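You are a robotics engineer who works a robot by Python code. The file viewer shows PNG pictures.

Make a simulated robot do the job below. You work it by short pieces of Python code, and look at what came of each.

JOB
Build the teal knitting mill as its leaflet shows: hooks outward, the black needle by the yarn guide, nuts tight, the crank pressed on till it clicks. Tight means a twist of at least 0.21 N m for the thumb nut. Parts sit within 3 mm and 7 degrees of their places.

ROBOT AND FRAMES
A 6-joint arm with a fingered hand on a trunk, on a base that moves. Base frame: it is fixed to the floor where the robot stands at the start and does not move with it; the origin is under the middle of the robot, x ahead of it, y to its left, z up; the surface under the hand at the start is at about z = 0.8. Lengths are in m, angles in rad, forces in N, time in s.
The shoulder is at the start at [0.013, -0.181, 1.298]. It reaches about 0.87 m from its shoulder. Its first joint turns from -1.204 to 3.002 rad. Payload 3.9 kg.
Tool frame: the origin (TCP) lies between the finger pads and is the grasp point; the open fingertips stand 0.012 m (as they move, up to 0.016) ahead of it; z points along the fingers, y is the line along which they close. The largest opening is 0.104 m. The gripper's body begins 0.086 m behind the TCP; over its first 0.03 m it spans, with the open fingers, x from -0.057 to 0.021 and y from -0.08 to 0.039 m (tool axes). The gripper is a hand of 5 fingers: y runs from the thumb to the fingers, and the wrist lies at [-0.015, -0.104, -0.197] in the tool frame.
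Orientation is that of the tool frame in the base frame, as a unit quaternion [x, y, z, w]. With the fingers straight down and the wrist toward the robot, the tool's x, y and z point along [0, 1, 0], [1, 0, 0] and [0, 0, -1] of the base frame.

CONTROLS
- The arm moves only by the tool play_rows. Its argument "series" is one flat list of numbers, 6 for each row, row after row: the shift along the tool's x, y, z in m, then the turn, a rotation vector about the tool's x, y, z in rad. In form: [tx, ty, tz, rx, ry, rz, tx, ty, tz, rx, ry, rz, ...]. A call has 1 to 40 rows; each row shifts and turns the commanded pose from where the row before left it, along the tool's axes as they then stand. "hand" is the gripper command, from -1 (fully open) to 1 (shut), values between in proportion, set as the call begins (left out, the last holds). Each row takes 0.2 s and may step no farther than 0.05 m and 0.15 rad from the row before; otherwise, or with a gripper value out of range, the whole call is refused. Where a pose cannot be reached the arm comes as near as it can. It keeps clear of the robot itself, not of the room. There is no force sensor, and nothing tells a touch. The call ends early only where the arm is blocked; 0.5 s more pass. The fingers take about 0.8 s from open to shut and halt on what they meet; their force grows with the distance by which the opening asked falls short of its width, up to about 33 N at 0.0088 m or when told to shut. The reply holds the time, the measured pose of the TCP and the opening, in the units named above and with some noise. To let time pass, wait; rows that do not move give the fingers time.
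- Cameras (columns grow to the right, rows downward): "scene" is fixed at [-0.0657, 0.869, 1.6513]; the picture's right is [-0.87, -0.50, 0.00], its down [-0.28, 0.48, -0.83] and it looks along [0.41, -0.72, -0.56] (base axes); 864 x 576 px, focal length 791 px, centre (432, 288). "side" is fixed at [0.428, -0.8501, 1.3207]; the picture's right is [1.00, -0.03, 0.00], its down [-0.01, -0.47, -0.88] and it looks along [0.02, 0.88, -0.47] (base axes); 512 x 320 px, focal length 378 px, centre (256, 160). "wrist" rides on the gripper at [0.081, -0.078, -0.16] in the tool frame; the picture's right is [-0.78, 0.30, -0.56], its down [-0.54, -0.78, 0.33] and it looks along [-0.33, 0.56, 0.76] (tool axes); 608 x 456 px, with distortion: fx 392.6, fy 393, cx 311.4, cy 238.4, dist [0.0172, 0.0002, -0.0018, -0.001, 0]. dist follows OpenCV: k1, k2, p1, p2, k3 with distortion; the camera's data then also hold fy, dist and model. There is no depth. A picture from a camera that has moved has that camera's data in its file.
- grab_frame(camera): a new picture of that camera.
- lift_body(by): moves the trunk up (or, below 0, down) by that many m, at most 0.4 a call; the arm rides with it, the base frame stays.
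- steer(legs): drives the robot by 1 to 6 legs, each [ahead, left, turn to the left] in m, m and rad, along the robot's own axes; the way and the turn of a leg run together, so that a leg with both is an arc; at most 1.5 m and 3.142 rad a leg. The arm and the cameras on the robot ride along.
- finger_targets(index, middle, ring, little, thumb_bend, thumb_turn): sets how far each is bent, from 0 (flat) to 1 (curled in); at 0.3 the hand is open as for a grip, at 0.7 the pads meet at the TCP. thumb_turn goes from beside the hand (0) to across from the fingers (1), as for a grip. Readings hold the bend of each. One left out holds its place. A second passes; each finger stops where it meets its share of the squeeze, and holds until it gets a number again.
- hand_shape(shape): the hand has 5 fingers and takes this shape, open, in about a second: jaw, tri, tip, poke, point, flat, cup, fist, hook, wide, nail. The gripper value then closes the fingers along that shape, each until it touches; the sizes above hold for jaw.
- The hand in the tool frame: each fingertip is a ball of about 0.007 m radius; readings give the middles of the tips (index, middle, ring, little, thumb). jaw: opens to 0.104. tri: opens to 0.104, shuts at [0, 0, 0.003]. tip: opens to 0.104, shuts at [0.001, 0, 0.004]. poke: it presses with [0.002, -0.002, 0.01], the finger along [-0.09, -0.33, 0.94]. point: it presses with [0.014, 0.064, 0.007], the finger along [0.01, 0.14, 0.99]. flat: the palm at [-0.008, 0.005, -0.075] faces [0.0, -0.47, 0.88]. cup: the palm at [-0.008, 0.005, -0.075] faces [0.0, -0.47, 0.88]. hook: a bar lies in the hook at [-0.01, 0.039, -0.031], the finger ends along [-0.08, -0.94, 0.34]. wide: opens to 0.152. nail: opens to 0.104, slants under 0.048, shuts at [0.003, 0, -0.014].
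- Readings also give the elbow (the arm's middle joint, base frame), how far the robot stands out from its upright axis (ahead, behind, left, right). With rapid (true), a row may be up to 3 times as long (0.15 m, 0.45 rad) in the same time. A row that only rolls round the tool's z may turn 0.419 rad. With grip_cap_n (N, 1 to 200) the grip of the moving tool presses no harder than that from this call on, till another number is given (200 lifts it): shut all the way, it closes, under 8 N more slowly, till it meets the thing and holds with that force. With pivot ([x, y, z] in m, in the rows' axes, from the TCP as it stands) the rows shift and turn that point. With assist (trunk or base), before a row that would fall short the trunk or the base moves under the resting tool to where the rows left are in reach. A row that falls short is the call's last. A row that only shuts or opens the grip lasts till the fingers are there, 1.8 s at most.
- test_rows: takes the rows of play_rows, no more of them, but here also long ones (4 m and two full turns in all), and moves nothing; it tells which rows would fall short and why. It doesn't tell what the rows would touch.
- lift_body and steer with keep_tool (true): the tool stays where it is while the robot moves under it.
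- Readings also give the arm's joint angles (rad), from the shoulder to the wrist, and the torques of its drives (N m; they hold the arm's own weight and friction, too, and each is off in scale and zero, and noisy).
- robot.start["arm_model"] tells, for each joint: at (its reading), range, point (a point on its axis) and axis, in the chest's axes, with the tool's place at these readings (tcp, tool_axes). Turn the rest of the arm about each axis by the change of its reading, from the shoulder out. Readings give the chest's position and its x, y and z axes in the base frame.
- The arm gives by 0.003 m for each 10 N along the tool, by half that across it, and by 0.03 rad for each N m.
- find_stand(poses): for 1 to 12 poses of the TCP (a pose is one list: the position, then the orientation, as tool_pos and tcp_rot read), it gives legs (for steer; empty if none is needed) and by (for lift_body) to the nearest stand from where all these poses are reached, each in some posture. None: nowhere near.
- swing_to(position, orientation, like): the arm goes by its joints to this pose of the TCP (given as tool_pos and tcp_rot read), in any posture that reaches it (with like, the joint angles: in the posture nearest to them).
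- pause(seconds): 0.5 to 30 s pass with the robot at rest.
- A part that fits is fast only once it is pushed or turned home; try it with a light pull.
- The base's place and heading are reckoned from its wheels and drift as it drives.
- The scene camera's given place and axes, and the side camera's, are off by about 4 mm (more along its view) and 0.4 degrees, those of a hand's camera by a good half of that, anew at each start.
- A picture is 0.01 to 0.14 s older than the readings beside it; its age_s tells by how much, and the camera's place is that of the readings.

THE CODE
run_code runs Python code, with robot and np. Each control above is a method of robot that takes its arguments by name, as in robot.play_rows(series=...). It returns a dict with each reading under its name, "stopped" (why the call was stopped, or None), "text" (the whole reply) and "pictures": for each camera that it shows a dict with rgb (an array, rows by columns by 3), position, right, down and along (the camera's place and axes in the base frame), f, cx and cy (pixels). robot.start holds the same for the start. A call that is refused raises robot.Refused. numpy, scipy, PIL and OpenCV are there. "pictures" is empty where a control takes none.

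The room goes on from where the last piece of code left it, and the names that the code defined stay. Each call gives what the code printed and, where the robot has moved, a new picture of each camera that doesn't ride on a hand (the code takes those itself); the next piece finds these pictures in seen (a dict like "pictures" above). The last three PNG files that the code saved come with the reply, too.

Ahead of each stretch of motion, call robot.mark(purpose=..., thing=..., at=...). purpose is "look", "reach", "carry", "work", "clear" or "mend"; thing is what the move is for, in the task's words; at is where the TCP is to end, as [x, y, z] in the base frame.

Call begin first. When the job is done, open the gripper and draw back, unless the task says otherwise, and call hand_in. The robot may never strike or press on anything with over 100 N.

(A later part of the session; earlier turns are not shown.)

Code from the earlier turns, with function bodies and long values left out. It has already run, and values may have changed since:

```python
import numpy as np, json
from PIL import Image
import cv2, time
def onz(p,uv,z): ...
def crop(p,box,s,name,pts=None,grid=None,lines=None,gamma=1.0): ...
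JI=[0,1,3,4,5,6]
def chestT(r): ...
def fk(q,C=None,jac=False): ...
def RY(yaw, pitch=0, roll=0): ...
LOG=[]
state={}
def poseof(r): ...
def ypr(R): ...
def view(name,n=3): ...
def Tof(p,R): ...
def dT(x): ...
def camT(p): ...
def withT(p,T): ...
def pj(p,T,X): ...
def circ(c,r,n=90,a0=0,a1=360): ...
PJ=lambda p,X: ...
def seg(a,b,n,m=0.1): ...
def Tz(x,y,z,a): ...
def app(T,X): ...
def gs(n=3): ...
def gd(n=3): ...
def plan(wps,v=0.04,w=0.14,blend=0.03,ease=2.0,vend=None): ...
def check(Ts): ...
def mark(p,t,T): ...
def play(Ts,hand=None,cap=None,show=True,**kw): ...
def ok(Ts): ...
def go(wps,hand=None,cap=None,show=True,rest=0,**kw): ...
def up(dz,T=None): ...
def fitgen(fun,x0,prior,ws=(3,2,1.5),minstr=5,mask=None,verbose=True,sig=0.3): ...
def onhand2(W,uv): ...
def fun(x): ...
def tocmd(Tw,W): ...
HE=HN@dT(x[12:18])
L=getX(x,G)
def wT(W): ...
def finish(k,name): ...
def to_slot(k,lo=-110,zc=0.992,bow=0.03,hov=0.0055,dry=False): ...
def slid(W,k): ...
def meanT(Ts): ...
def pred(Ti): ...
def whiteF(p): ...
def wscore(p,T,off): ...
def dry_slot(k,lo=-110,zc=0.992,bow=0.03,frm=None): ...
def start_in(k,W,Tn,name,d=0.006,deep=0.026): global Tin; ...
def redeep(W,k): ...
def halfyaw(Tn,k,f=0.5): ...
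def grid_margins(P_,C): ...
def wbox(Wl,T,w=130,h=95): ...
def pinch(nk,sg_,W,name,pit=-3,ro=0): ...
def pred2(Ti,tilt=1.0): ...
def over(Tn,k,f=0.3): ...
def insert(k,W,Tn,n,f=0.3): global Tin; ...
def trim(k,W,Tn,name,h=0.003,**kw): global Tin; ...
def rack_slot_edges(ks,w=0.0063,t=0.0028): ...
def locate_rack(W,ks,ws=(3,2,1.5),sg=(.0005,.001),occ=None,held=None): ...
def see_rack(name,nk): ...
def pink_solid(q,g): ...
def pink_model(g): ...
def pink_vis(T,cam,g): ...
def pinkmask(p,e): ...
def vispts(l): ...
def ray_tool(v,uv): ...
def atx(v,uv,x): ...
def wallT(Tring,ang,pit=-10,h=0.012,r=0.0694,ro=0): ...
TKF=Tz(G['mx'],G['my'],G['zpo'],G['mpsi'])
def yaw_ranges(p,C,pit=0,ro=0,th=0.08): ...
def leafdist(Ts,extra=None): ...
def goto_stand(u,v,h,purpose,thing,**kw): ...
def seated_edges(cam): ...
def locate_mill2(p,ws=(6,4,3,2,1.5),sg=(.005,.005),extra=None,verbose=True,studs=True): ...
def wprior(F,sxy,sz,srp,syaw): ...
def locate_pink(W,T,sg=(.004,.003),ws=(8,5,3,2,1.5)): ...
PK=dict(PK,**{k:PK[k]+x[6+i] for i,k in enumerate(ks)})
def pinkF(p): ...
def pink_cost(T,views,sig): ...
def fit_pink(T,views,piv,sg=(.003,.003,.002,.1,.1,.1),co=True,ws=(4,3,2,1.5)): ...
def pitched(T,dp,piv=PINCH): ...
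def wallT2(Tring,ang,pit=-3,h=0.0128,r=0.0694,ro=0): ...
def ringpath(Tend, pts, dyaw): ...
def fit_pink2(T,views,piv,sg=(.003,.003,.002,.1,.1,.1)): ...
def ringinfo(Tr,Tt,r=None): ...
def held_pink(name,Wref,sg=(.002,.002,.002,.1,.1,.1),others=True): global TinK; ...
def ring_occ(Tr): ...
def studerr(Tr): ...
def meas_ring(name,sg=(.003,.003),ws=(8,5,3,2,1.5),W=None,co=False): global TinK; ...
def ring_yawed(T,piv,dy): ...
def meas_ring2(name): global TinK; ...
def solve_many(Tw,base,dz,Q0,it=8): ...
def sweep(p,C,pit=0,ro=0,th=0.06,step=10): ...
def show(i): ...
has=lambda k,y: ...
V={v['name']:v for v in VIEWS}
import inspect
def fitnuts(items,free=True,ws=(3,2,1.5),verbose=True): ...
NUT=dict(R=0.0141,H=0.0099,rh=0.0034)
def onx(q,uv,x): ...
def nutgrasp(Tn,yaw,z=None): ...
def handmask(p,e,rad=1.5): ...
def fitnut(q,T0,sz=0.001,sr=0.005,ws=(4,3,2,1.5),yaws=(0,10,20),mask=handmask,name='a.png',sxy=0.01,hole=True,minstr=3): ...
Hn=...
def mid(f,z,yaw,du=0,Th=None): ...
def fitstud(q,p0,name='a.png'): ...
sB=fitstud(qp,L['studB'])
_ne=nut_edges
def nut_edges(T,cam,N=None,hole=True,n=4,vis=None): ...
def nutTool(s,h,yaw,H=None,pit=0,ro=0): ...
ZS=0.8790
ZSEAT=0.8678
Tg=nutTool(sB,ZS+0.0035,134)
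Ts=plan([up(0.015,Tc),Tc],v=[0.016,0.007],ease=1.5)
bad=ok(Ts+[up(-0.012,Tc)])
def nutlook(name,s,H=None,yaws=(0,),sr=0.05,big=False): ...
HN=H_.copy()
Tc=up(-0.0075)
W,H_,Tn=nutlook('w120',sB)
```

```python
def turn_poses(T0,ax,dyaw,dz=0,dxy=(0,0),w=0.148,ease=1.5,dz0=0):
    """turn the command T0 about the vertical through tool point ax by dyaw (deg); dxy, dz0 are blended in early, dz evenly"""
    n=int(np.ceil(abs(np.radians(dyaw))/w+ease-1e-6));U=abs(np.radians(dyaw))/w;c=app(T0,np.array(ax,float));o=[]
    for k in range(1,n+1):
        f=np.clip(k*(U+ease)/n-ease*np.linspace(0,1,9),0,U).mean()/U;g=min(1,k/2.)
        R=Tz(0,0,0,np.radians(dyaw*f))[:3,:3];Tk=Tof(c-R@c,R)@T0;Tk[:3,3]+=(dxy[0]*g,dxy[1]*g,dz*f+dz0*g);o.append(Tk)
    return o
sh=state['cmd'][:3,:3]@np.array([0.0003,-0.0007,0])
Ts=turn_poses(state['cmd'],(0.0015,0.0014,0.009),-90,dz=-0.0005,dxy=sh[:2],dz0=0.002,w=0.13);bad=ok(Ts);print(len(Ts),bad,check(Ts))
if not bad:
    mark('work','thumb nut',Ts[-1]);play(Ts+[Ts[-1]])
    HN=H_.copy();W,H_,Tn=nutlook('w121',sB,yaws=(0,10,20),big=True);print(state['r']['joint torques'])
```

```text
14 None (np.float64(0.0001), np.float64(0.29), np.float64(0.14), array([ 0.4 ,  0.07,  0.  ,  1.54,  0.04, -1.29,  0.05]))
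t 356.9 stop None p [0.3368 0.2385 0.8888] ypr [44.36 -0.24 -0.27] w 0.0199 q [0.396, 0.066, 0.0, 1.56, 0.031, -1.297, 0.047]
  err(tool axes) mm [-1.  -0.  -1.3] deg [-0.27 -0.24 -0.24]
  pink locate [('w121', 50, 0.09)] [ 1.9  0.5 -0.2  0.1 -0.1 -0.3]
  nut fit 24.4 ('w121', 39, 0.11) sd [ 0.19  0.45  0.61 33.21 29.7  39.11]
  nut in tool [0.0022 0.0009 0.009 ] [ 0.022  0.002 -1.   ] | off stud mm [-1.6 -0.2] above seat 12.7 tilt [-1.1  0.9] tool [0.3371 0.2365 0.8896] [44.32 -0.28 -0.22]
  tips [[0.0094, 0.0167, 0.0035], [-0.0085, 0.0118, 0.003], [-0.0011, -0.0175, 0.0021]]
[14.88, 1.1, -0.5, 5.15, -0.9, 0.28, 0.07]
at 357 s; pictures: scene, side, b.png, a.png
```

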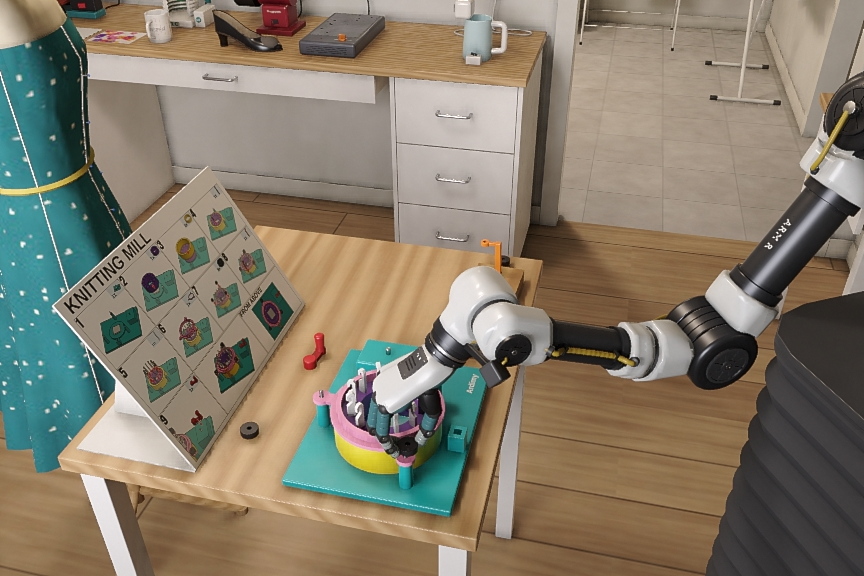

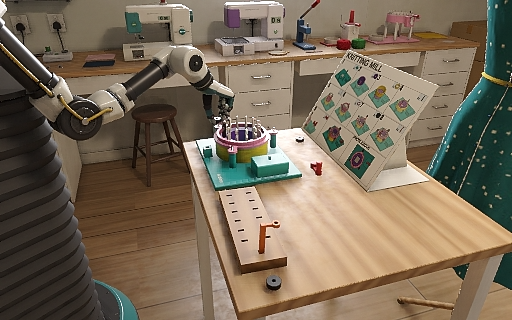

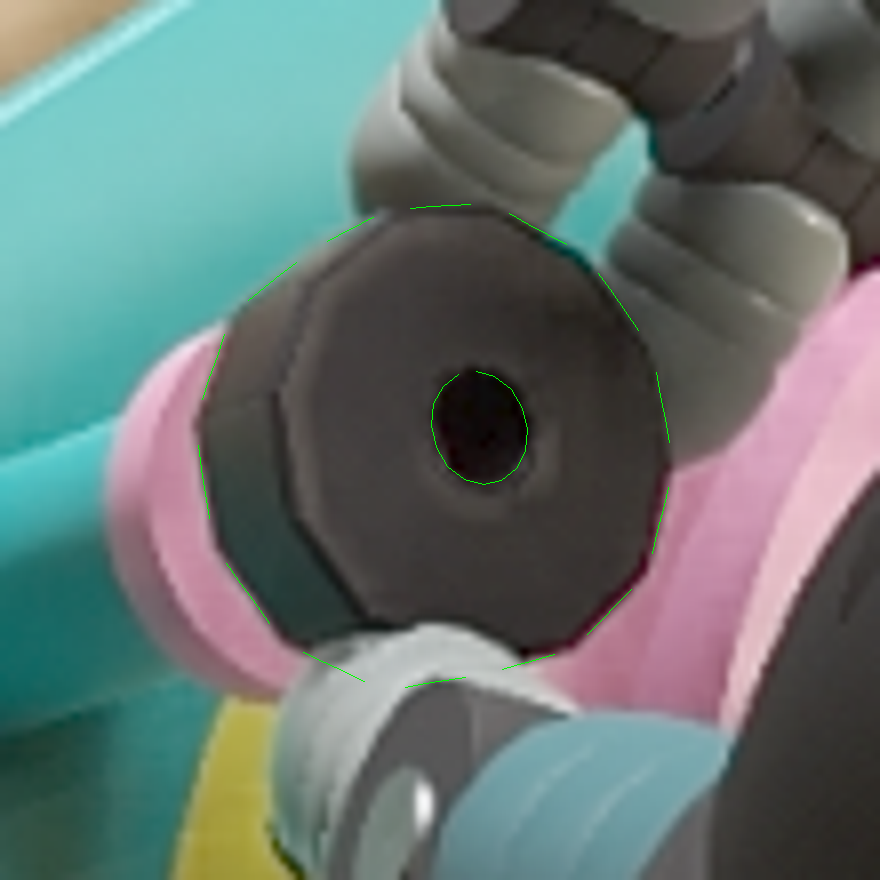

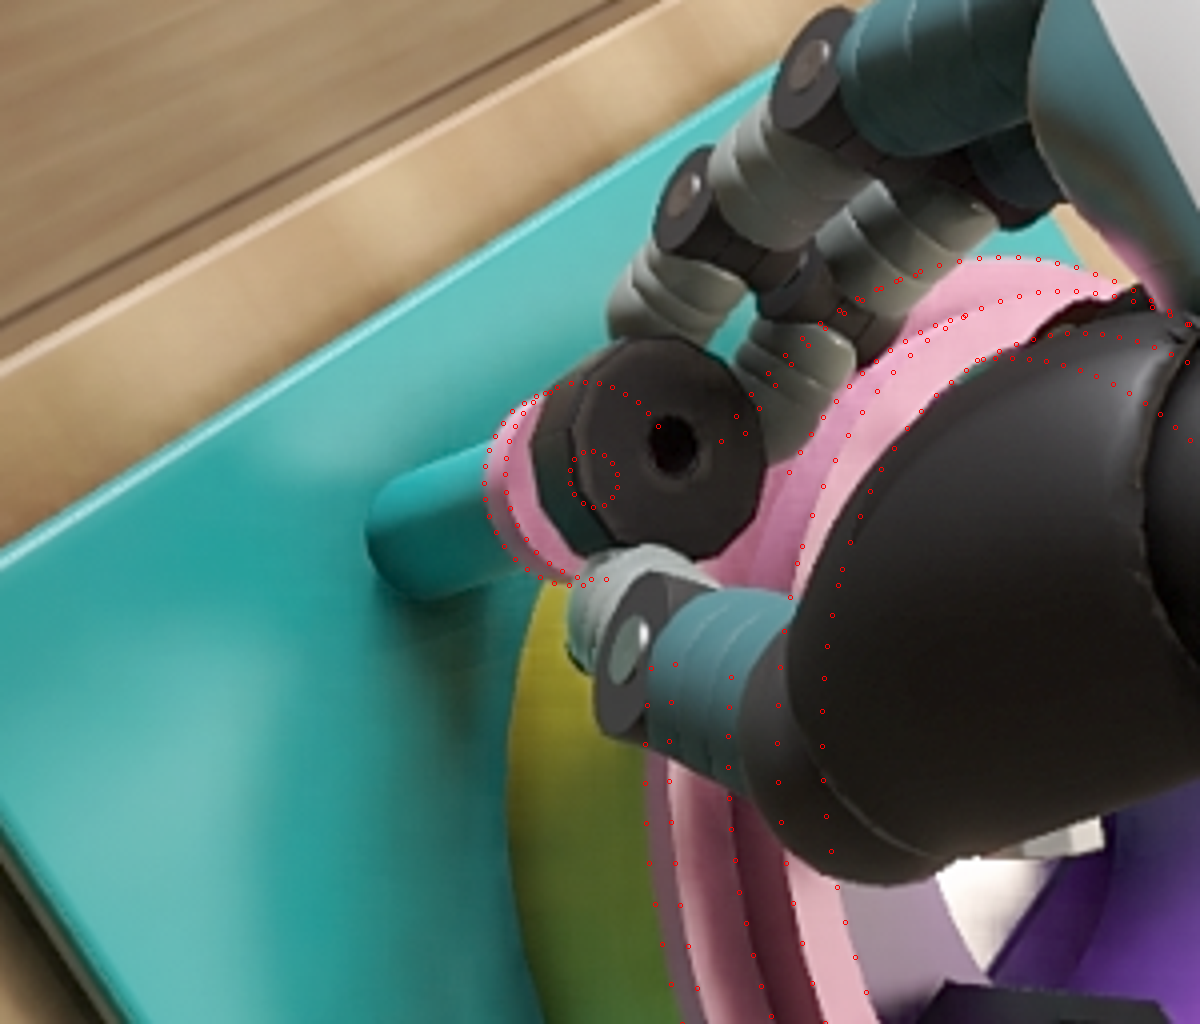

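```python
def scene_local(n=12,cam='scene'):
    S=gs(n) if cam=='scene' else gd(n);S['name']=cam;T0=camT(S);o,_=pink_model(PK);wt=pink_vis(TKF,T0[:3,3],PK);es=[app(TKF,e) for e in o]
    f=lambda x:[(S,[pj(S,T0@dT(np.r_[0,0,x[3],x[:3]]),e) for e in es],wt)]
    x=fitgen(f,np.zeros(4),lambda x:x/np.array([.003,.003,.003,.004]),ws=(4,3,2.4),mask=pinkmask,verbose=False)
    q=withT(S,T0@dT(np.r_[0,0,x[3],x[:3]]));q['pts']=np.concatenate(f(x)[0][1])[wt>0];print('  ',cam,state['fitstat'],(x*1000).round(1));return q
Sq=scene_local()
c=PJ(Sq,sB)[0]
def nl(q,T):
    es,wt,fr=nut_edges(T,np.array(q['position']));ii=np.cumsum([0]+[len(u) for u in es])[:-1]
    return [PJ(q,app(T,u)) for u,i in zip(es,ii) if wt[i]>0]
crop(Sq,(c[0]-28,c[1]-30,c[0]+28,c[1]+26),16,'a.png',pts=Sq['pts'],lines=nl(Sq,Tn),gamma=0.6)
crop(Sq,(c[0]-28,c[1]-30,c[0]+28,c[1]+26),16,'b.png',gamma=0.6)
```

```text
scene [('scene', 256, 0.21)] [-0.7 -0.   1.7  2.2]
at 357 s; pictures: a.png, b.png
```

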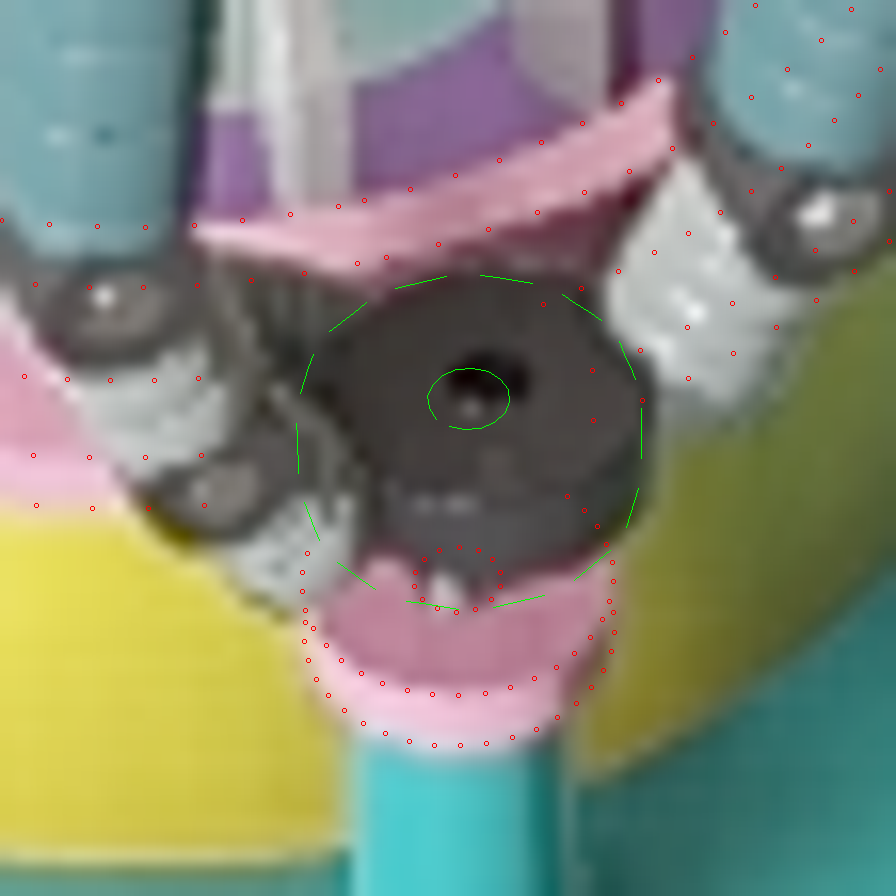

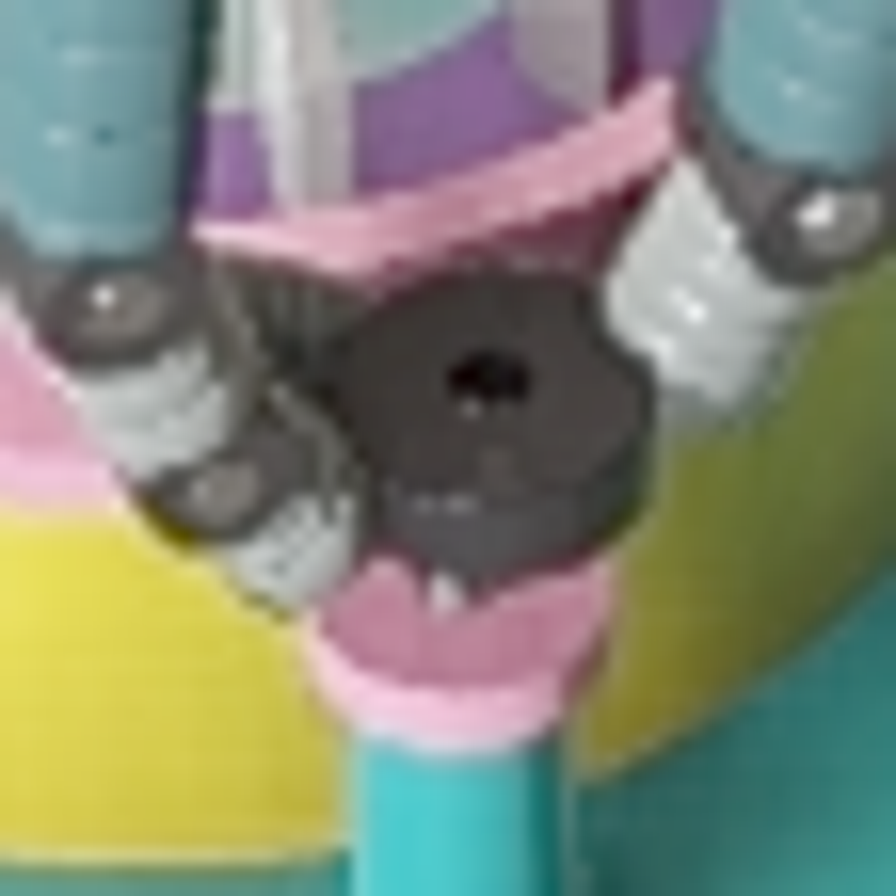

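```python
def fitnut2(qs,T0,sg=(.004,.004,.004,.04,.04,.2),ws=(3,2,1.5),masks=None):
    qs=[dict(q,rgb=(255*(q['rgb']/255.)**0.6).astype(np.uint8)) for q in qs]
    pre=[nut_edges(T0,np.array(q['position'])) for q in qs]
    f=lambda x:[(q,[PJ(q,app(T0@dT(x),e)) for e in es],wt) for q,(es,wt,fr) in zip(qs,pre)]
    def mk(p,e):
        if p['name'][0]=='w':return handmask(p,e)
        f_=np.array(state['r']['fingertips'])[[0,1,4]];Tt=state['Tt'];k=np.ones(len(e),bool)
        for t,d in zip(f_,([0,.008,-.016],[0,.008,-.016],[0,-.009,-.02])):
            for a in np.linspace(0,2,7):
                X=app(Tt,t+a*np.array(d));c=np.array(p['position'])
                if np.linalg.norm(X-c)<np.linalg.norm(T0[:3,3]-c)+0.004:k&=np.linalg.norm(e-PJ(p,X)[0],axis=1)>0.009*p['f']/np.linalg.norm(X-c)
        return k
    x=fitgen(f,np.zeros(6),lambda x:x/np.array(sg),ws=ws,mask=mk,minstr=3);print('  sd',(np.sqrt(np.diag(state['cov']))*1000).round(2))
    return T0@dT(x)
W=V['w121'];qw=withT(W,wT(W));state['Tt']=W['Tt']
ray_=Tn[:3,3]-qw['position'];ray_/=np.linalg.norm(ray_)
T0=Tn.copy();T0[:3,3]-=ray_*0.002
Tj=fitnut2([qw,Sq],T0);print((Tj[:3,3]-np.r_[sB[:2],ZSEAT])*1000,np.degrees(Tj[:2,2]))
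crop(Sq,(c[0]-28,c[1]-30,c[0]+28,c[1]+26),16,'a.png',lines=nl(Sq,Tj),gamma=0.6)
for k,nm in(('studC','b'),('studA','c')):
    s=L[k];c2=PJ(Sq,s)[0]
    crop(Sq,(c2[0]-20,c2[1]-15,c2[0]+20,c2[1]+25),18,nm+'.png',pts=Sq['pts'],lines=[PJ(Sq,circ(np.r_[s[:2],ZSEAT+h],0.003,20)) for h in(0,0.012,0.015)])
W=V['w118'];q8=withT(W,wT(W));c8=np.round(PJ(q8,L['studB'])[0]-(35,30))
for h in(0.011,0.012,0.013,0.014,0.015):print(h,((onz(q8,[c8+np.array([523,408])/14-0.46],ZSEAT+h)[0]-app(TKF,[-0.05005,0.0867,0]))*1000).round(2))
```

```text
fit [('w121', 41, 0.28), ('scene', 33, 0.26)]
  sd [ 0.14  0.3   0.45 27.69 24.17 30.72]
[-2.99674332 -0.19123504 14.97528275] [-0.72089057  0.87983108]
0.011 [-0.59  1.1  16.99]
0.012 [-0.6   0.6  17.99]
0.013 [-0.61  0.11 18.99]
0.014 [-0.62 -0.39 19.99]
0.015 [-0.64 -0.88 20.99]
at 357 s; pictures: a.png, b.png, c.png
```

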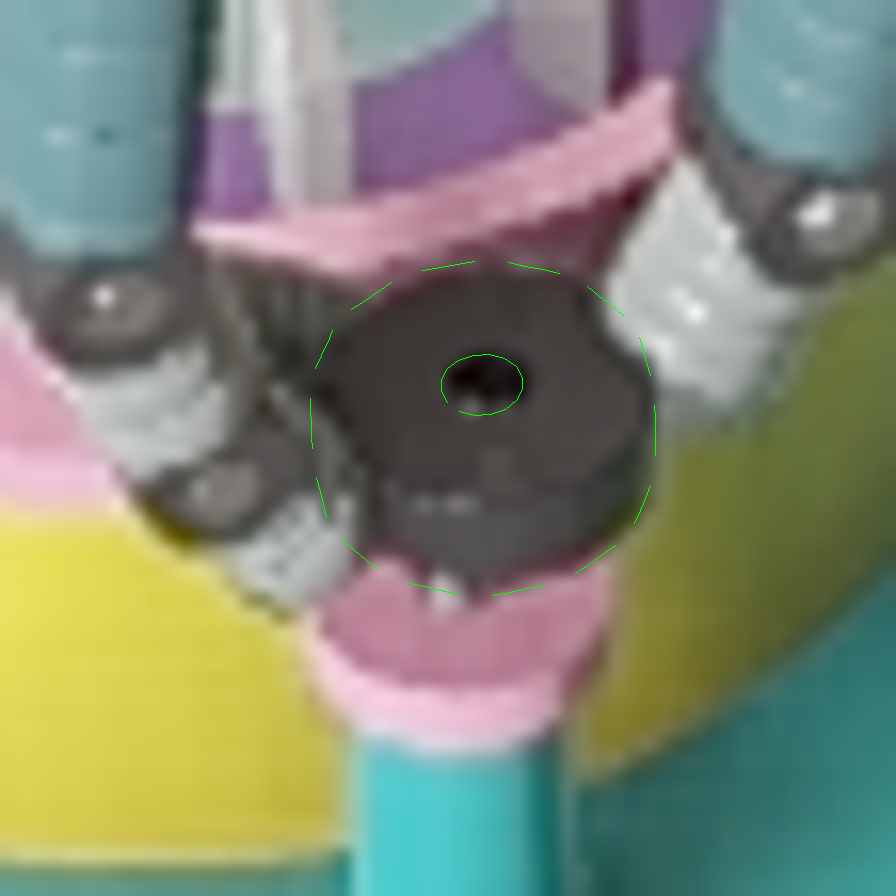

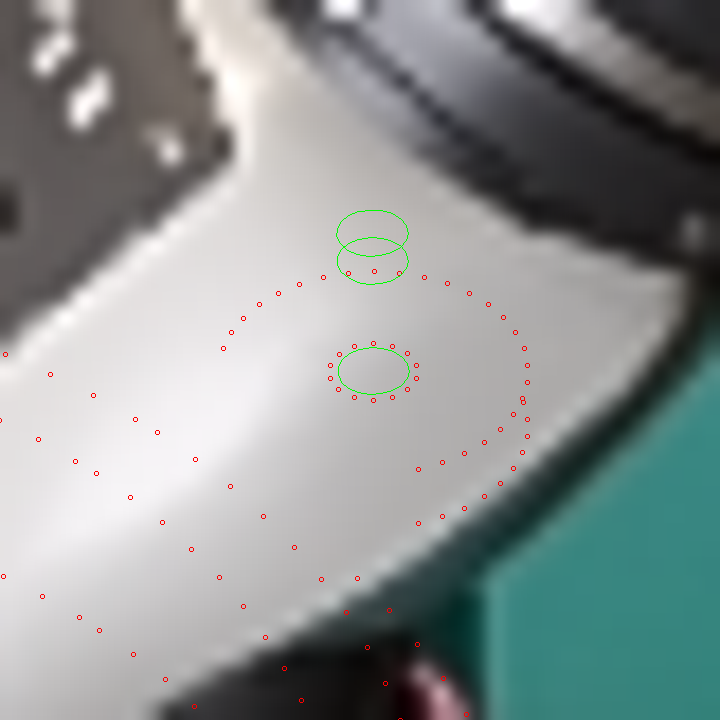

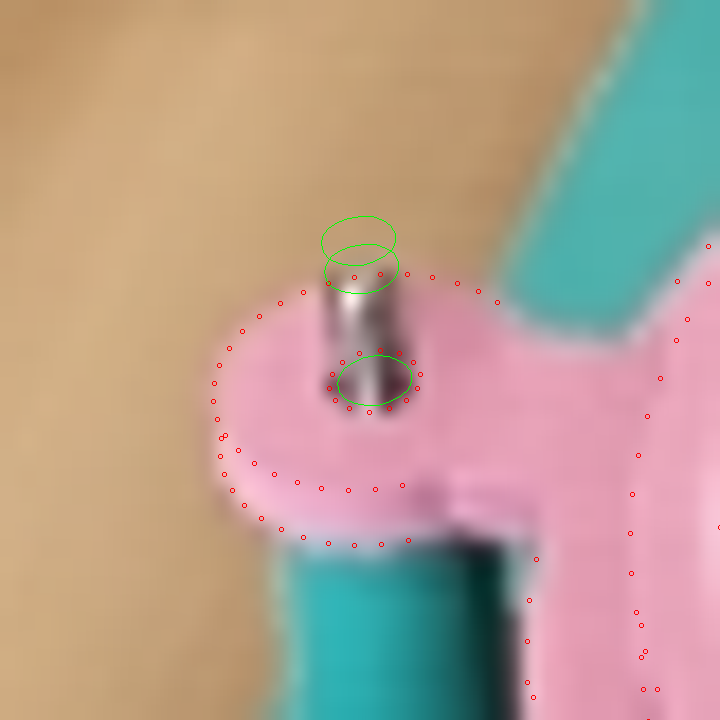

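```python
for r in LOG[-9:]:print(r['time'],r['tool_pos'],r['joint angles'],r['joint torques'])
def rd(n=12):
    o=[robot.grab_frame(camera='side') for i in range(n)]
    if 'joint torques' not in o[0]:print(o[0].keys());return None
    return {k:np.array([r[k] for r in o]) for k in('joint torques','joint angles','tool_pos')}
z=rd()
if z:
    for k in z:print(k,z[k].mean(0).round(4),z[k].std(0).round(4))
print(state['cmd'][:3,3])
Dq=scene_local(16,'side');c=PJ(Dq,sB)[0]
crop(Dq,(c[0]-20,c[1]-22,c[0]+20,c[1]+12),22,'a.png',lines=nl(Dq,Tn),gamma=0.7)
```

```text
336.6 [0.5577, -0.3008, 0.8313] [-0.668, 1.157, 0.0, 1.901, 0.56, -1.58, 2.546] [3.26, 10.82, -0.1, 1.2, -1.18, -0.96, 0.07]
338.2 [0.549, -0.3019, 0.8124] [-0.585, 0.997, 0.0, 1.854, 0.431, -1.632, 2.445] [2.84, 10.5, -0.41, 2.09, -1.31, -0.77, 0.05]
339.8 [0.5492, -0.3018, 0.8126] [-0.586, 0.998, 0.0, 1.854, 0.431, -1.632, 2.445] [1.96, 10.83, -0.57, 2.49, -1.06, -0.78, 0.15]
341.1 [0.548, -0.3014, 0.8268] [-0.658, 1.114, 0.0, 1.908, 0.529, -1.607, 2.548] [1.97, 10.93, -0.51, 1.63, -1.05, -0.81, 0.09]
348.0 [0.4718, 0.1817, 0.9395] [0.881, 0.25, 0.0, 0.99, 0.84, -1.874, -1.466] [20.79, 2.98, -0.35, 6.19, 0.04, -0.32, 0.15]
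350.6 [0.3364, 0.243, 0.9368] [0.883, 0.251, 0.0, 0.984, 0.841, -1.873, -1.468] [21.45, 3.1, -0.33, 5.7, 0.02, -0.2, 0.05]
352.2 [0.339, 0.2426, 0.8937] [0.878, 0.239, 0.0, 0.846, 0.808, -1.754, -1.56] [20.5, 2.36, -0.33, 6.23, -0.04, -0.3, 0.08]
353.8 [0.3384, 0.2437, 0.8903] [0.885, 0.237, 0.0, 0.819, 0.803, -1.738, -1.578] [16.78, 1.62, -0.23, 4.19, -0.43, 0.09, 0.01]
356.9 [0.3368, 0.2385, 0.8888] [0.396, 0.066, 0.0, 1.56, 0.031, -1.297, 0.047] [14.88, 1.1, -0.5, 5.15, -0.9, 0.28, 0.07]
dict_keys(['stopped', 'text', 'taken', 'pictures'])
[0.33609153 0.23924417 0.88753002]
   side [('side', 264, 0.13)] [ 0.2 -0.7  2.3 -2.9]
at 357 s; pictures: a.png
```

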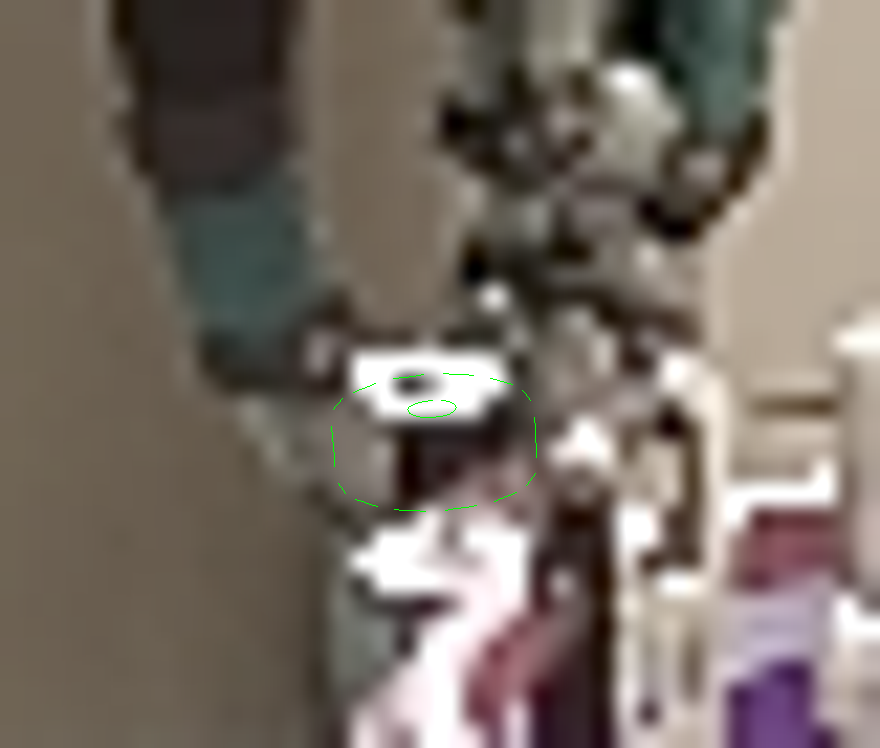

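```python
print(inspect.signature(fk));AM=robot.start['arm_model'];print(AM)
T_,J_,x_=fk(np.array(state['r']['joint angles']),None,True);print(T_[:3,3],J_.shape,type(x_),np.shape(x_))
print(len(LOG),JI)
```

```text
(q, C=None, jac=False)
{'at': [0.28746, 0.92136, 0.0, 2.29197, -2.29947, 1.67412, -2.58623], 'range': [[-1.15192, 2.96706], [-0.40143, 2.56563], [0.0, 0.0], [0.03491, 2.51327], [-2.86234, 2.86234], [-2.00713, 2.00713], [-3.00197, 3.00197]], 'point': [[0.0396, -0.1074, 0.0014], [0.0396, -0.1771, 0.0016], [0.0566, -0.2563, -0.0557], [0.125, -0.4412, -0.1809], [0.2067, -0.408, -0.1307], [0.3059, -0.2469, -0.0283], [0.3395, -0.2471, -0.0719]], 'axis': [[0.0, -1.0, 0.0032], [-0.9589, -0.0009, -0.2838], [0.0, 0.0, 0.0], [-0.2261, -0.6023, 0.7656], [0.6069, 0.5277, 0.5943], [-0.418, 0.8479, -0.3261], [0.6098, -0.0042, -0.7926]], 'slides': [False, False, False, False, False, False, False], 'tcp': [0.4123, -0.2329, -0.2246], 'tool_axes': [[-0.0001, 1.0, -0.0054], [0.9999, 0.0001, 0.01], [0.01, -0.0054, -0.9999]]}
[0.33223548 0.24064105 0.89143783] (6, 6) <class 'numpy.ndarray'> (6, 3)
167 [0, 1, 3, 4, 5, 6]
at 357 s; pictures: none, as the robot has not moved
```

```python
AQ=np.array(AM['at']);AP=np.array(AM['point']);AA=np.array(AM['axis'])
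def chain(r):
    q=np.array(r['joint angles']);T=chestT(r);P=[];Z=[];Rs=[]
    for j in JI:
        P.append(app(T,AP[j]));Z.append(T[:3,:3]@AA[j]);R=cv2.Rodrigues(AA[j]/np.linalg.norm(AA[j])*(q[j]-AQ[j]))[0]
        T=T@Tof(AP[j]-R@AP[j],R);Rs.append(T[:3,:3])
    return np.array(P),np.array(Z),Rs,app(T,np.array(AM['tcp']))
def regs(r):
    P,Z,Rs,tcp=chain(r);g=np.array([0,0,9.81]);Y=np.zeros((6,24))
    for i in range(6):
        for j in range(i+1):
            Y[j,4*i]=Z[j]@np.cross(P[i]-P[j],g)
            for k in range(3):Y[j,4*i+1+k]=Z[j]@np.cross(Rs[i][:,k],g)
    Jm=np.r_[np.cross(Z,tcp-P).T,Z.T]
    return Y,Jm
def tqfit(logs):
    Ys=np.array([regs(r)[0] for r in logs]);tau=np.array([np.array(r['joint torques'])[JI] for r in logs]);q=np.array([np.array(r['joint angles'])[JI] for r in logs])
    sgn=np.r_[np.zeros((1,6)),np.tanh(np.diff(q,axis=0)/0.004)]
    out=[]
    for j in range(6):
        A=np.c_[Ys[:,j],np.ones(len(logs)),sgn[:,j]];w=np.ones(len(logs))
        for it in range(8):
            x=np.linalg.solve((A*w[:,None]).T@A+1e-3*np.eye(A.shape[1]),(A*w[:,None]).T@tau[:,j]);r_=tau[:,j]-A@x;s=1.48*np.median(np.abs(r_));w=1/(1+(r_/2.5/s)**2)
        out.append((x,s));print(j,'sd',round(s,3),'off',x[-2].round(2),'fric',x[-1].round(3))
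    return out
TQ=tqfit([r for r in LOG if 'joint torques' in r])
def ext(r,rp=None):
    Y,Jm=regs(r);sg=np.zeros(6) if rp is None else np.tanh((np.array(r['joint angles'])-rp['joint angles'])[JI]/0.004)
    res=np.array([r['joint torques'][JI[j]]-np.r_[Y[j],1,sg[j]]@TQ[j][0] for j in range(6)]);s=np.array([t[1] for t in TQ])
    return res,Jm,s
def wrench(r,rp=None,sm=(0.05,0.05,1.0),sf=(20,20,30)):
    res,Jm,s=ext(r,rp);A=Jm.T/s[:,None];Pm=np.diag(1/np.r_[sf,sm]**2);Cv=np.linalg.inv(A.T@A+Pm);x=-Cv@A.T@(res/s)
    return x,np.sqrt(np.diag(Cv)),res
np.set_printoptions(suppress=True)
for i in range(-9,0):
    x,sd,res=wrench(LOG[i],LOG[i-1]);print(LOG[i]['time'],'on hand F',x[:3].round(1),'Mz',x[5].round(2),'res',res.round(2))
print(sd.round(2))
```

```text
0 sd 0.562 off -3.79 fric 0.059
1 sd 0.47 off 0.37 fric 0.123
2 sd 0.288 off -0.54 fric 0.019
3 sd 0.106 off -0.04 fric -0.007
4 sd 0.078 off -0.03 fric 0.012
5 sd 0.036 off 0.06 fric 0.002
336.6 on hand F [-1.1  0.7  0.9] Mz -0.05 res [ 0.3  -0.1  -0.57 -0.08 -0.04 -0.02]
338.2 on hand F [-1.2  0.2  0.9] Mz -0.08 res [ 0.4  -0.09 -0.32 -0.15  0.1  -0.04]
339.8 on hand F [ 0.  -0.3  0.5] Mz 0.08 res [-0.4   0.08  0.07  0.11  0.08  0.06]
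341.1 on hand F [-0.8  0.4  1.6] Mz -0.02 res [-0.65  0.19 -0.37  0.07  0.08  0.  ]
348.0 on hand F [ 0.4  0.5 -0.3] Mz 0.05 res [-0.24  0.38 -0.03  0.07 -0.1   0.06]
350.6 on hand F [-0.1 -0.   0.4] Mz -0.04 res [ 0.45  0.34 -0.52  0.05  0.   -0.04]
352.2 on hand F [0.2 0.  0.4] Mz -0.01 res [-0.47 -0.22 -0.06 -0.01 -0.04 -0.01]
353.8 on hand F [-0.5 -1.   8.6] Mz 0.04 res [-4.36 -1.   -2.09 -0.4   0.35 -0.08]
356.9 on hand F [-1.2 -0.1  3.5] Mz 0.04 res [-0.96 -0.16 -1.48 -0.07 -0.21 -0.02]
[0.67 0.5  0.78 0.05 0.05 0.05]
at 357 s; pictures: none, as the robot has not moved
```

```python
for i in(-3,-2,-1):
    x,sd,res=wrench(LOG[i],LOG[i-1],sm=(1,1,0.05),sf=(2,2,30));R=poseof(LOG[i])[1]
    print(x.round(2),sd.round(2),'contact at (tool xy, mm)',(R.T@np.array([-x[4],x[3],0])/max(x[2],1)*1000).round(0)[:2])
for nm in['w113','w110','w111','w112']:
    W=V[nm];q_=withT(W,wT(W))
    print(nm,[PJ(q_,L['stud'+k])[0].round() for k in 'ABC'])
ims=[]
for nm,W in V.items():
    if nm[1:].isdigit() and 14<int(nm[1:])<100:
        q_=withT(W,wT(W))
        for k in 'ABC':
            s=L['stud'+k];u=PJ(q_,s)[0];d=s-q_['position']
            if 30<u[0]<570 and 30<u[1]<430 and not onhand2(W,u[None])[0] and d@q_['along']>0:
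                ang=np.degrees(np.arccos(-d[2]/np.linalg.norm(d)));ims.append((np.sin(np.radians(ang))/np.linalg.norm(d),nm,k,ang))
ims.sort(reverse=True);print(ims[:8])
out=Image.new('RGB',(1200,800))
for i,(_,nm,k,a) in enumerate(ims[:6]):
    W=V[nm];q_=withT(W,wT(W));s=L['stud'+k];u=PJ(q_,s-[0,0,0.008])[0]
    out.paste(crop(W,(u[0]-25,u[1]-25,u[0]+25,u[1]+25),8,'t.png',lines=[PJ(q_,circ(np.r_[s[:2],z],0.003,20)) for z in(0.8618,0.8798)]),(400*(i%3),400*(i//3)))
out.save('a.png')
```

```text
[ 0.46 -0.01  0.39  0.03  0.07 -0.  ] [0.82 0.65 0.73 0.17 0.2  0.05] contact at (tool xy, mm) [30. 67.]
[-0.26 -1.45  8.55  0.14  0.09  0.01] [0.82 0.65 0.73 0.17 0.2  0.05] contact at (tool xy, mm) [-4. 19.]
[-1.58 -0.55  3.18  0.12 -0.11  0.02] [1.1  1.09 0.79 0.24 0.21 0.05] contact at (tool xy, mm) [ 4. 52.]
w113 [array([346., 358.]), array([ 35., 343.]), array([183., 716.])]
w110 [array([393., 362.]), array([ 26., 343.]), array([214., 832.])]
w111 [array([405., 361.]), array([ 27., 339.]), array([224., 859.])]
w112 [array([345., 361.]), array([ 32., 344.]), array([177., 723.])]
[(np.float64(4.700263505637461), 'w15', 'C', np.float64(46.64789346081087)), (np.float64(4.497562976049153), 'w21', 'C', np.float64(48.52390733746895)), (np.float64(4.336377666701118), 'w20', 'C', np.float64(47.523888516730665)), (np.float64(3.3089667184347404), 'w19', 'C', np.float64(40.1392392374836)), (np.float64(3.143911774889419), 'w15', 'B', np.float64(69.05226898457592)), (np.float64(3.1300887313408867), 'w77', 'A', np.float64(48.82067677482279)), (np.float64(3.023167621976591), 'w83', 'A', np.float64(51.24140574144066)), (np.float64(3.017921400815715), 'w73', 'C', np.float64(62.68843996532917))]
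at 357 s; pictures: t.png, a.png
```

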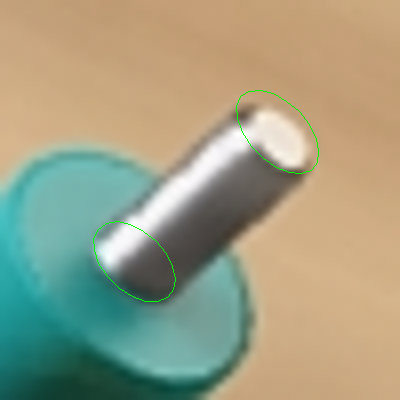

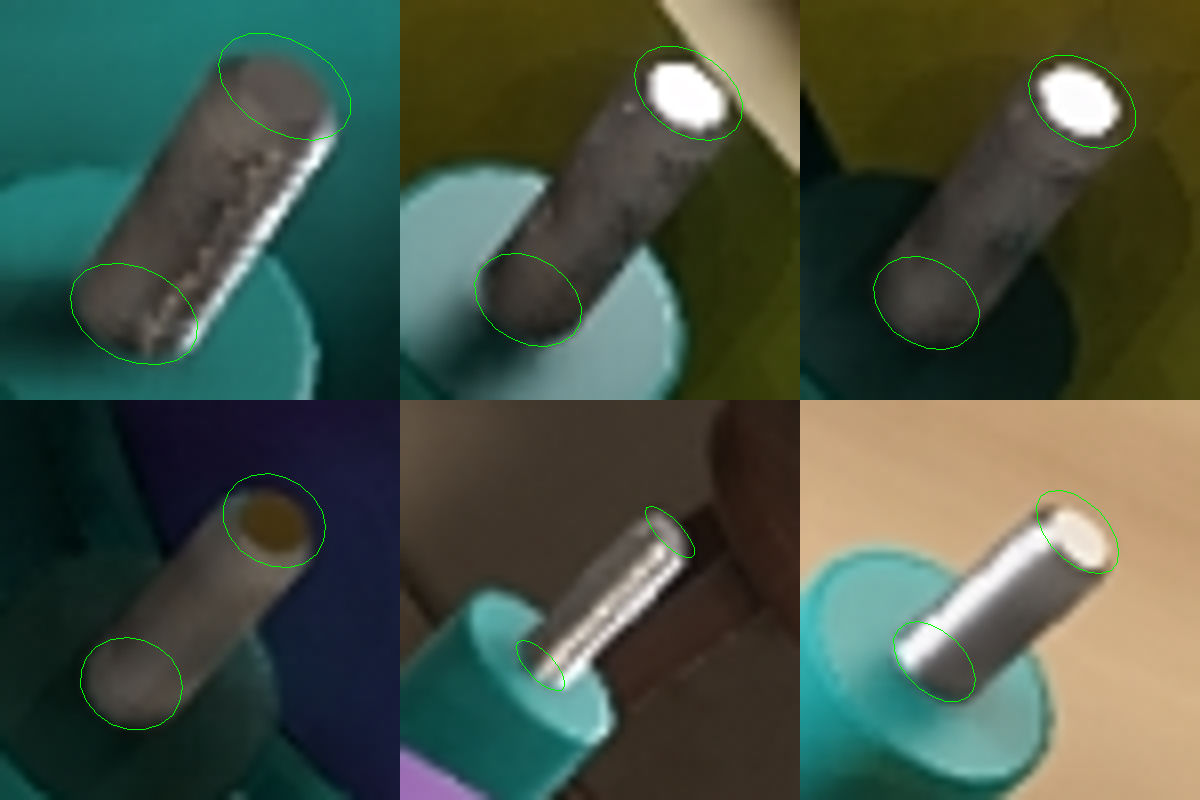

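```python
def both(name,s,T0=None,yaws=(0,10,20),pic=True):
    W=V[name]=view(name);qp=locate_pink(W,TKF,sg=(.0015,.003),ws=(4,3,2,1.5));state['Tt']=W['Tt']
    H_=fitnut(withT(W,HE),HN if T0 is None else np.linalg.inv(W['Tt'])@T0,sz=0.001,yaws=yaws,sr=0.05,name=None,ws=(4,3,2,1.5));Tn=W['Tt']@H_
    Sq=scene_local();qw=withT(W,wT(W));Tj=fitnut2([qw,Sq],Tn,ws=(4,3,2,1.5));Hj=np.linalg.inv(W['Tt'])@Tj
    o=np.r_[s[:2],ZSEAT];print('  wrist only',((Tn[:3,3]-o)*1000).round(1),'joint',((Tj[:3,3]-o)*1000).round(1),'tilt',np.degrees(Tj[:2,2]).round(1),'in tool',H_[:3,3].round(4),Hj[:3,3].round(4))
    print('  tool',W['Tt'][:3,3].round(4),ypr(W['Tt'][:3,:3]),'tips',np.array(W['r']['fingertips'])[[0,1,4]].tolist());x=wrench(LOG[-1],LOG[-2])[0];print('  F',x[:3].round(1),'Mz',x[5].round(2))
    if pic:
        c=PJ(Sq,s)[0];a=crop(Sq,(c[0]-28,c[1]-30,c[0]+28,c[1]+26),12,'a.png',lines=nl(Sq,Tj),gamma=0.6)
        b=crop(W,(230,255,342,367),6,'a.png',lines=nl(qw,Tj),gamma=0.6);o_=Image.new('RGB',(1344,672));o_.paste(a,(0,0));o_.paste(b,(672,0));o_.save('a.png')
    return W,Tn,Tj
Tc=up(-0.0004);Tc[:2,3]+=(0.0026,0.0001)
mark('carry','thumb nut',Tc);go([Tc],v=0.0009,ease=1,rest=1)
HN=H_.copy();W,Tn,Tj=both('w122',sB)
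```

```text
t 358.2 stop None p [0.3383 0.2402 0.8902] ypr [44.36 -0.24 -0.27] w 0.0198 q [0.401, 0.07, 0.0, 1.553, 0.033, -1.293, 0.047]
  err(tool axes) mm [ 0.9  0.3 -3.1] deg [-0.27 -0.24 -0.24]
  pink locate [('w122', 45, 0.11)] [ 0.5 -0.1  0.7 -0.1  0.1  0.9]
  nut fit 25.9 ('w122', 41, 0.09) sd [ 0.15  0.45  0.59 32.34 25.09 35.25]
   scene [('scene', 265, 0.21)] [-0.8 -0.1  1.7  2.5]
  fit [('w122', 43, 0.14), ('scene', 40, 0.33)]
  sd [ 0.14  0.31  0.41 25.78 22.7  38.8 ]
  wrist only [ 0.3 -0.3 13. ] joint [-0.8 -0.4 14.7] tilt [0.5 1.6] in tool [0.0023 0.0008 0.0089] [0.003  0.     0.0072]
  tool [0.3391 0.2363 0.8897] [44.26 -0.25 -0.23] tips [[0.0094, 0.0167, 0.0035], [-0.0085, 0.0118, 0.003], [-0.0008, -0.0187, 0.0019]]
  F [-0.9  0.3  3.3] Mz -0.02
at 358 s; pictures: scene, side, a.png
```

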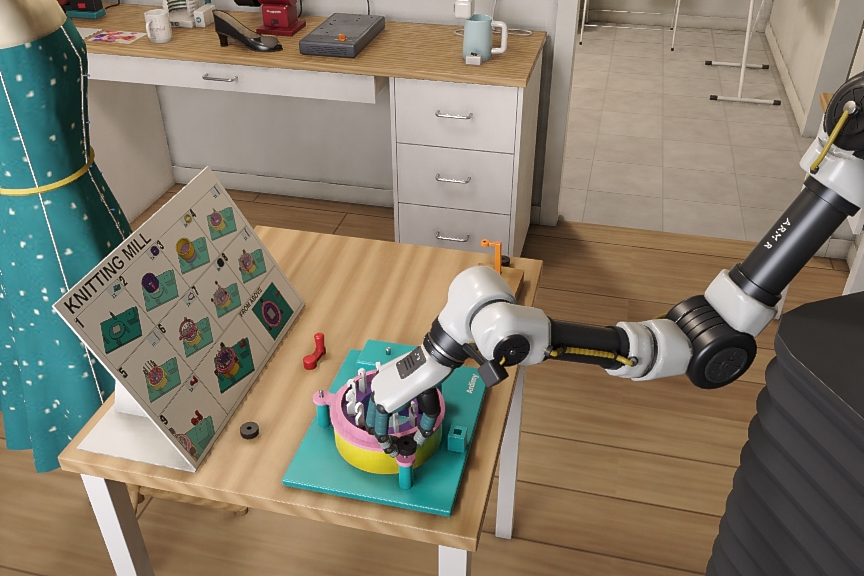

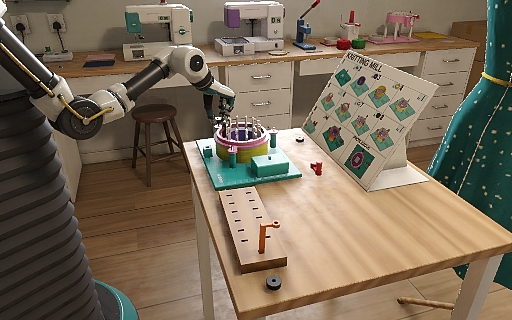

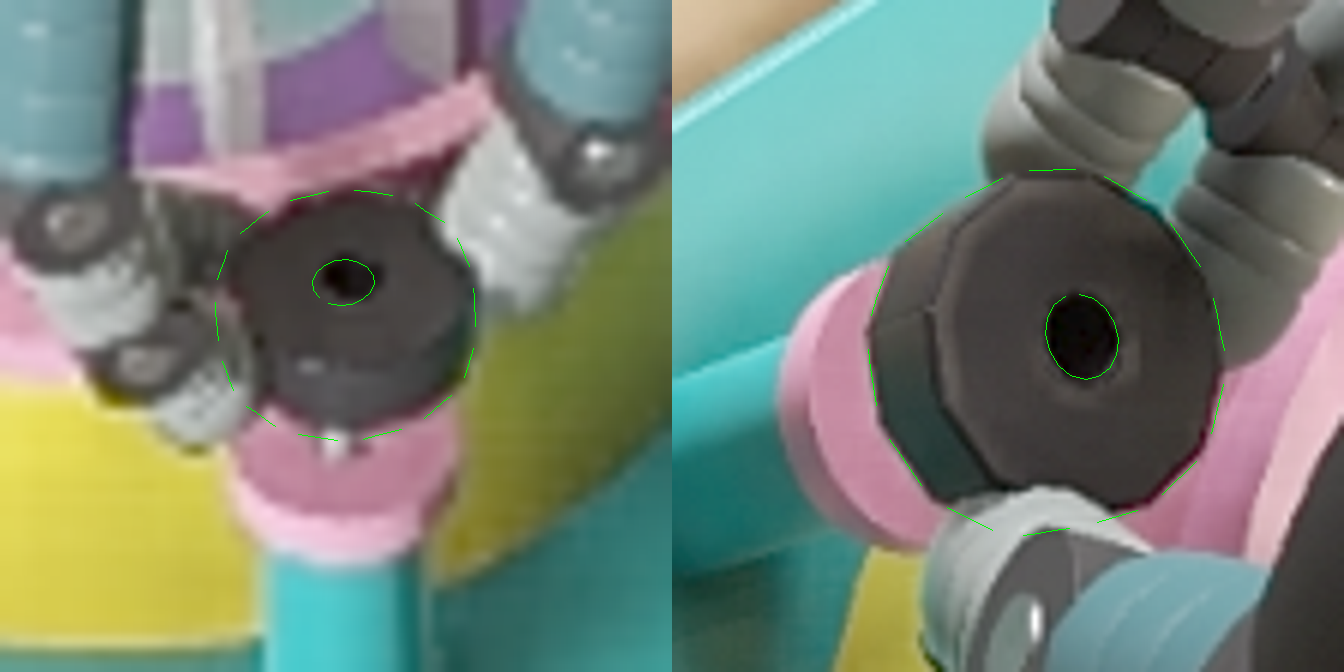

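```python
# nut3 still lies on the table: side camera looks at it from low down
Dq=gd(20);Dq['name']='side';c=PJ(Dq,L['nut3'])[0];crop(Dq,(c[0]-14,c[1]-10,c[0]+14,c[1]+16),30,'b.png',gamma=0.6)
best=[]
for nm,W_ in V.items():
    q_=withT(W_,wT(W_))
    for k in('nut1','nut2','nut3'):
        s=L[k];u=PJ(q_,s)[0];d=s-q_['position']
        if 30<u[0]<570 and 30<u[1]<430 and not onhand2(W_,u[None])[0] and d@q_['along']>0:
            ang=np.degrees(np.arccos(-d[2]/np.linalg.norm(d)));best.append((round(ang),nm,k,round(np.linalg.norm(d),2)))
best.sort(reverse=True);print(best[:14])
out=Image.new('RGB',(1200,800))
for i,(_,nm,k,dd) in enumerate(best[:6]):
    W_=V[nm];q_=withT(W_,wT(W_));u=PJ(q_,L[k]-[0,0,0.007])[0]
    out.paste(crop(W_,(u[0]-25,u[1]-25,u[0]+25,u[1]+25),8,'a.png',gamma=0.6),(400*(i%3),400*(i//3)))
out.save('a.png')
```

```text
[(68, 'w64', 'nut3', np.float64(0.69)), (68, 'w58', 'nut2', np.float64(0.68)), (67, 'w71', 'nut2', np.float64(0.63)), (67, 'w64', 'nut2', np.float64(0.64)), (67, 'w63', 'nut3', np.float64(0.7)), (66, 'w62', 'nut3', np.float64(0.7)), (66, 'w61', 'nut3', np.float64(0.7)), (66, 'w57', 'nut2', np.float64(0.69)), (65, 'w70', 'nut2', np.float64(0.64)), (65, 'w69', 'nut2', np.float64(0.65)), (65, 'w63', 'nut2', np.float64(0.65)), (64, 'w68', 'nut2', np.float64(0.65)), (64, 'w62', 'nut2', np.float64(0.65)), (64, 'w61', 'nut2', np.float64(0.65))]
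at 358 s; pictures: b.png, a.png
```

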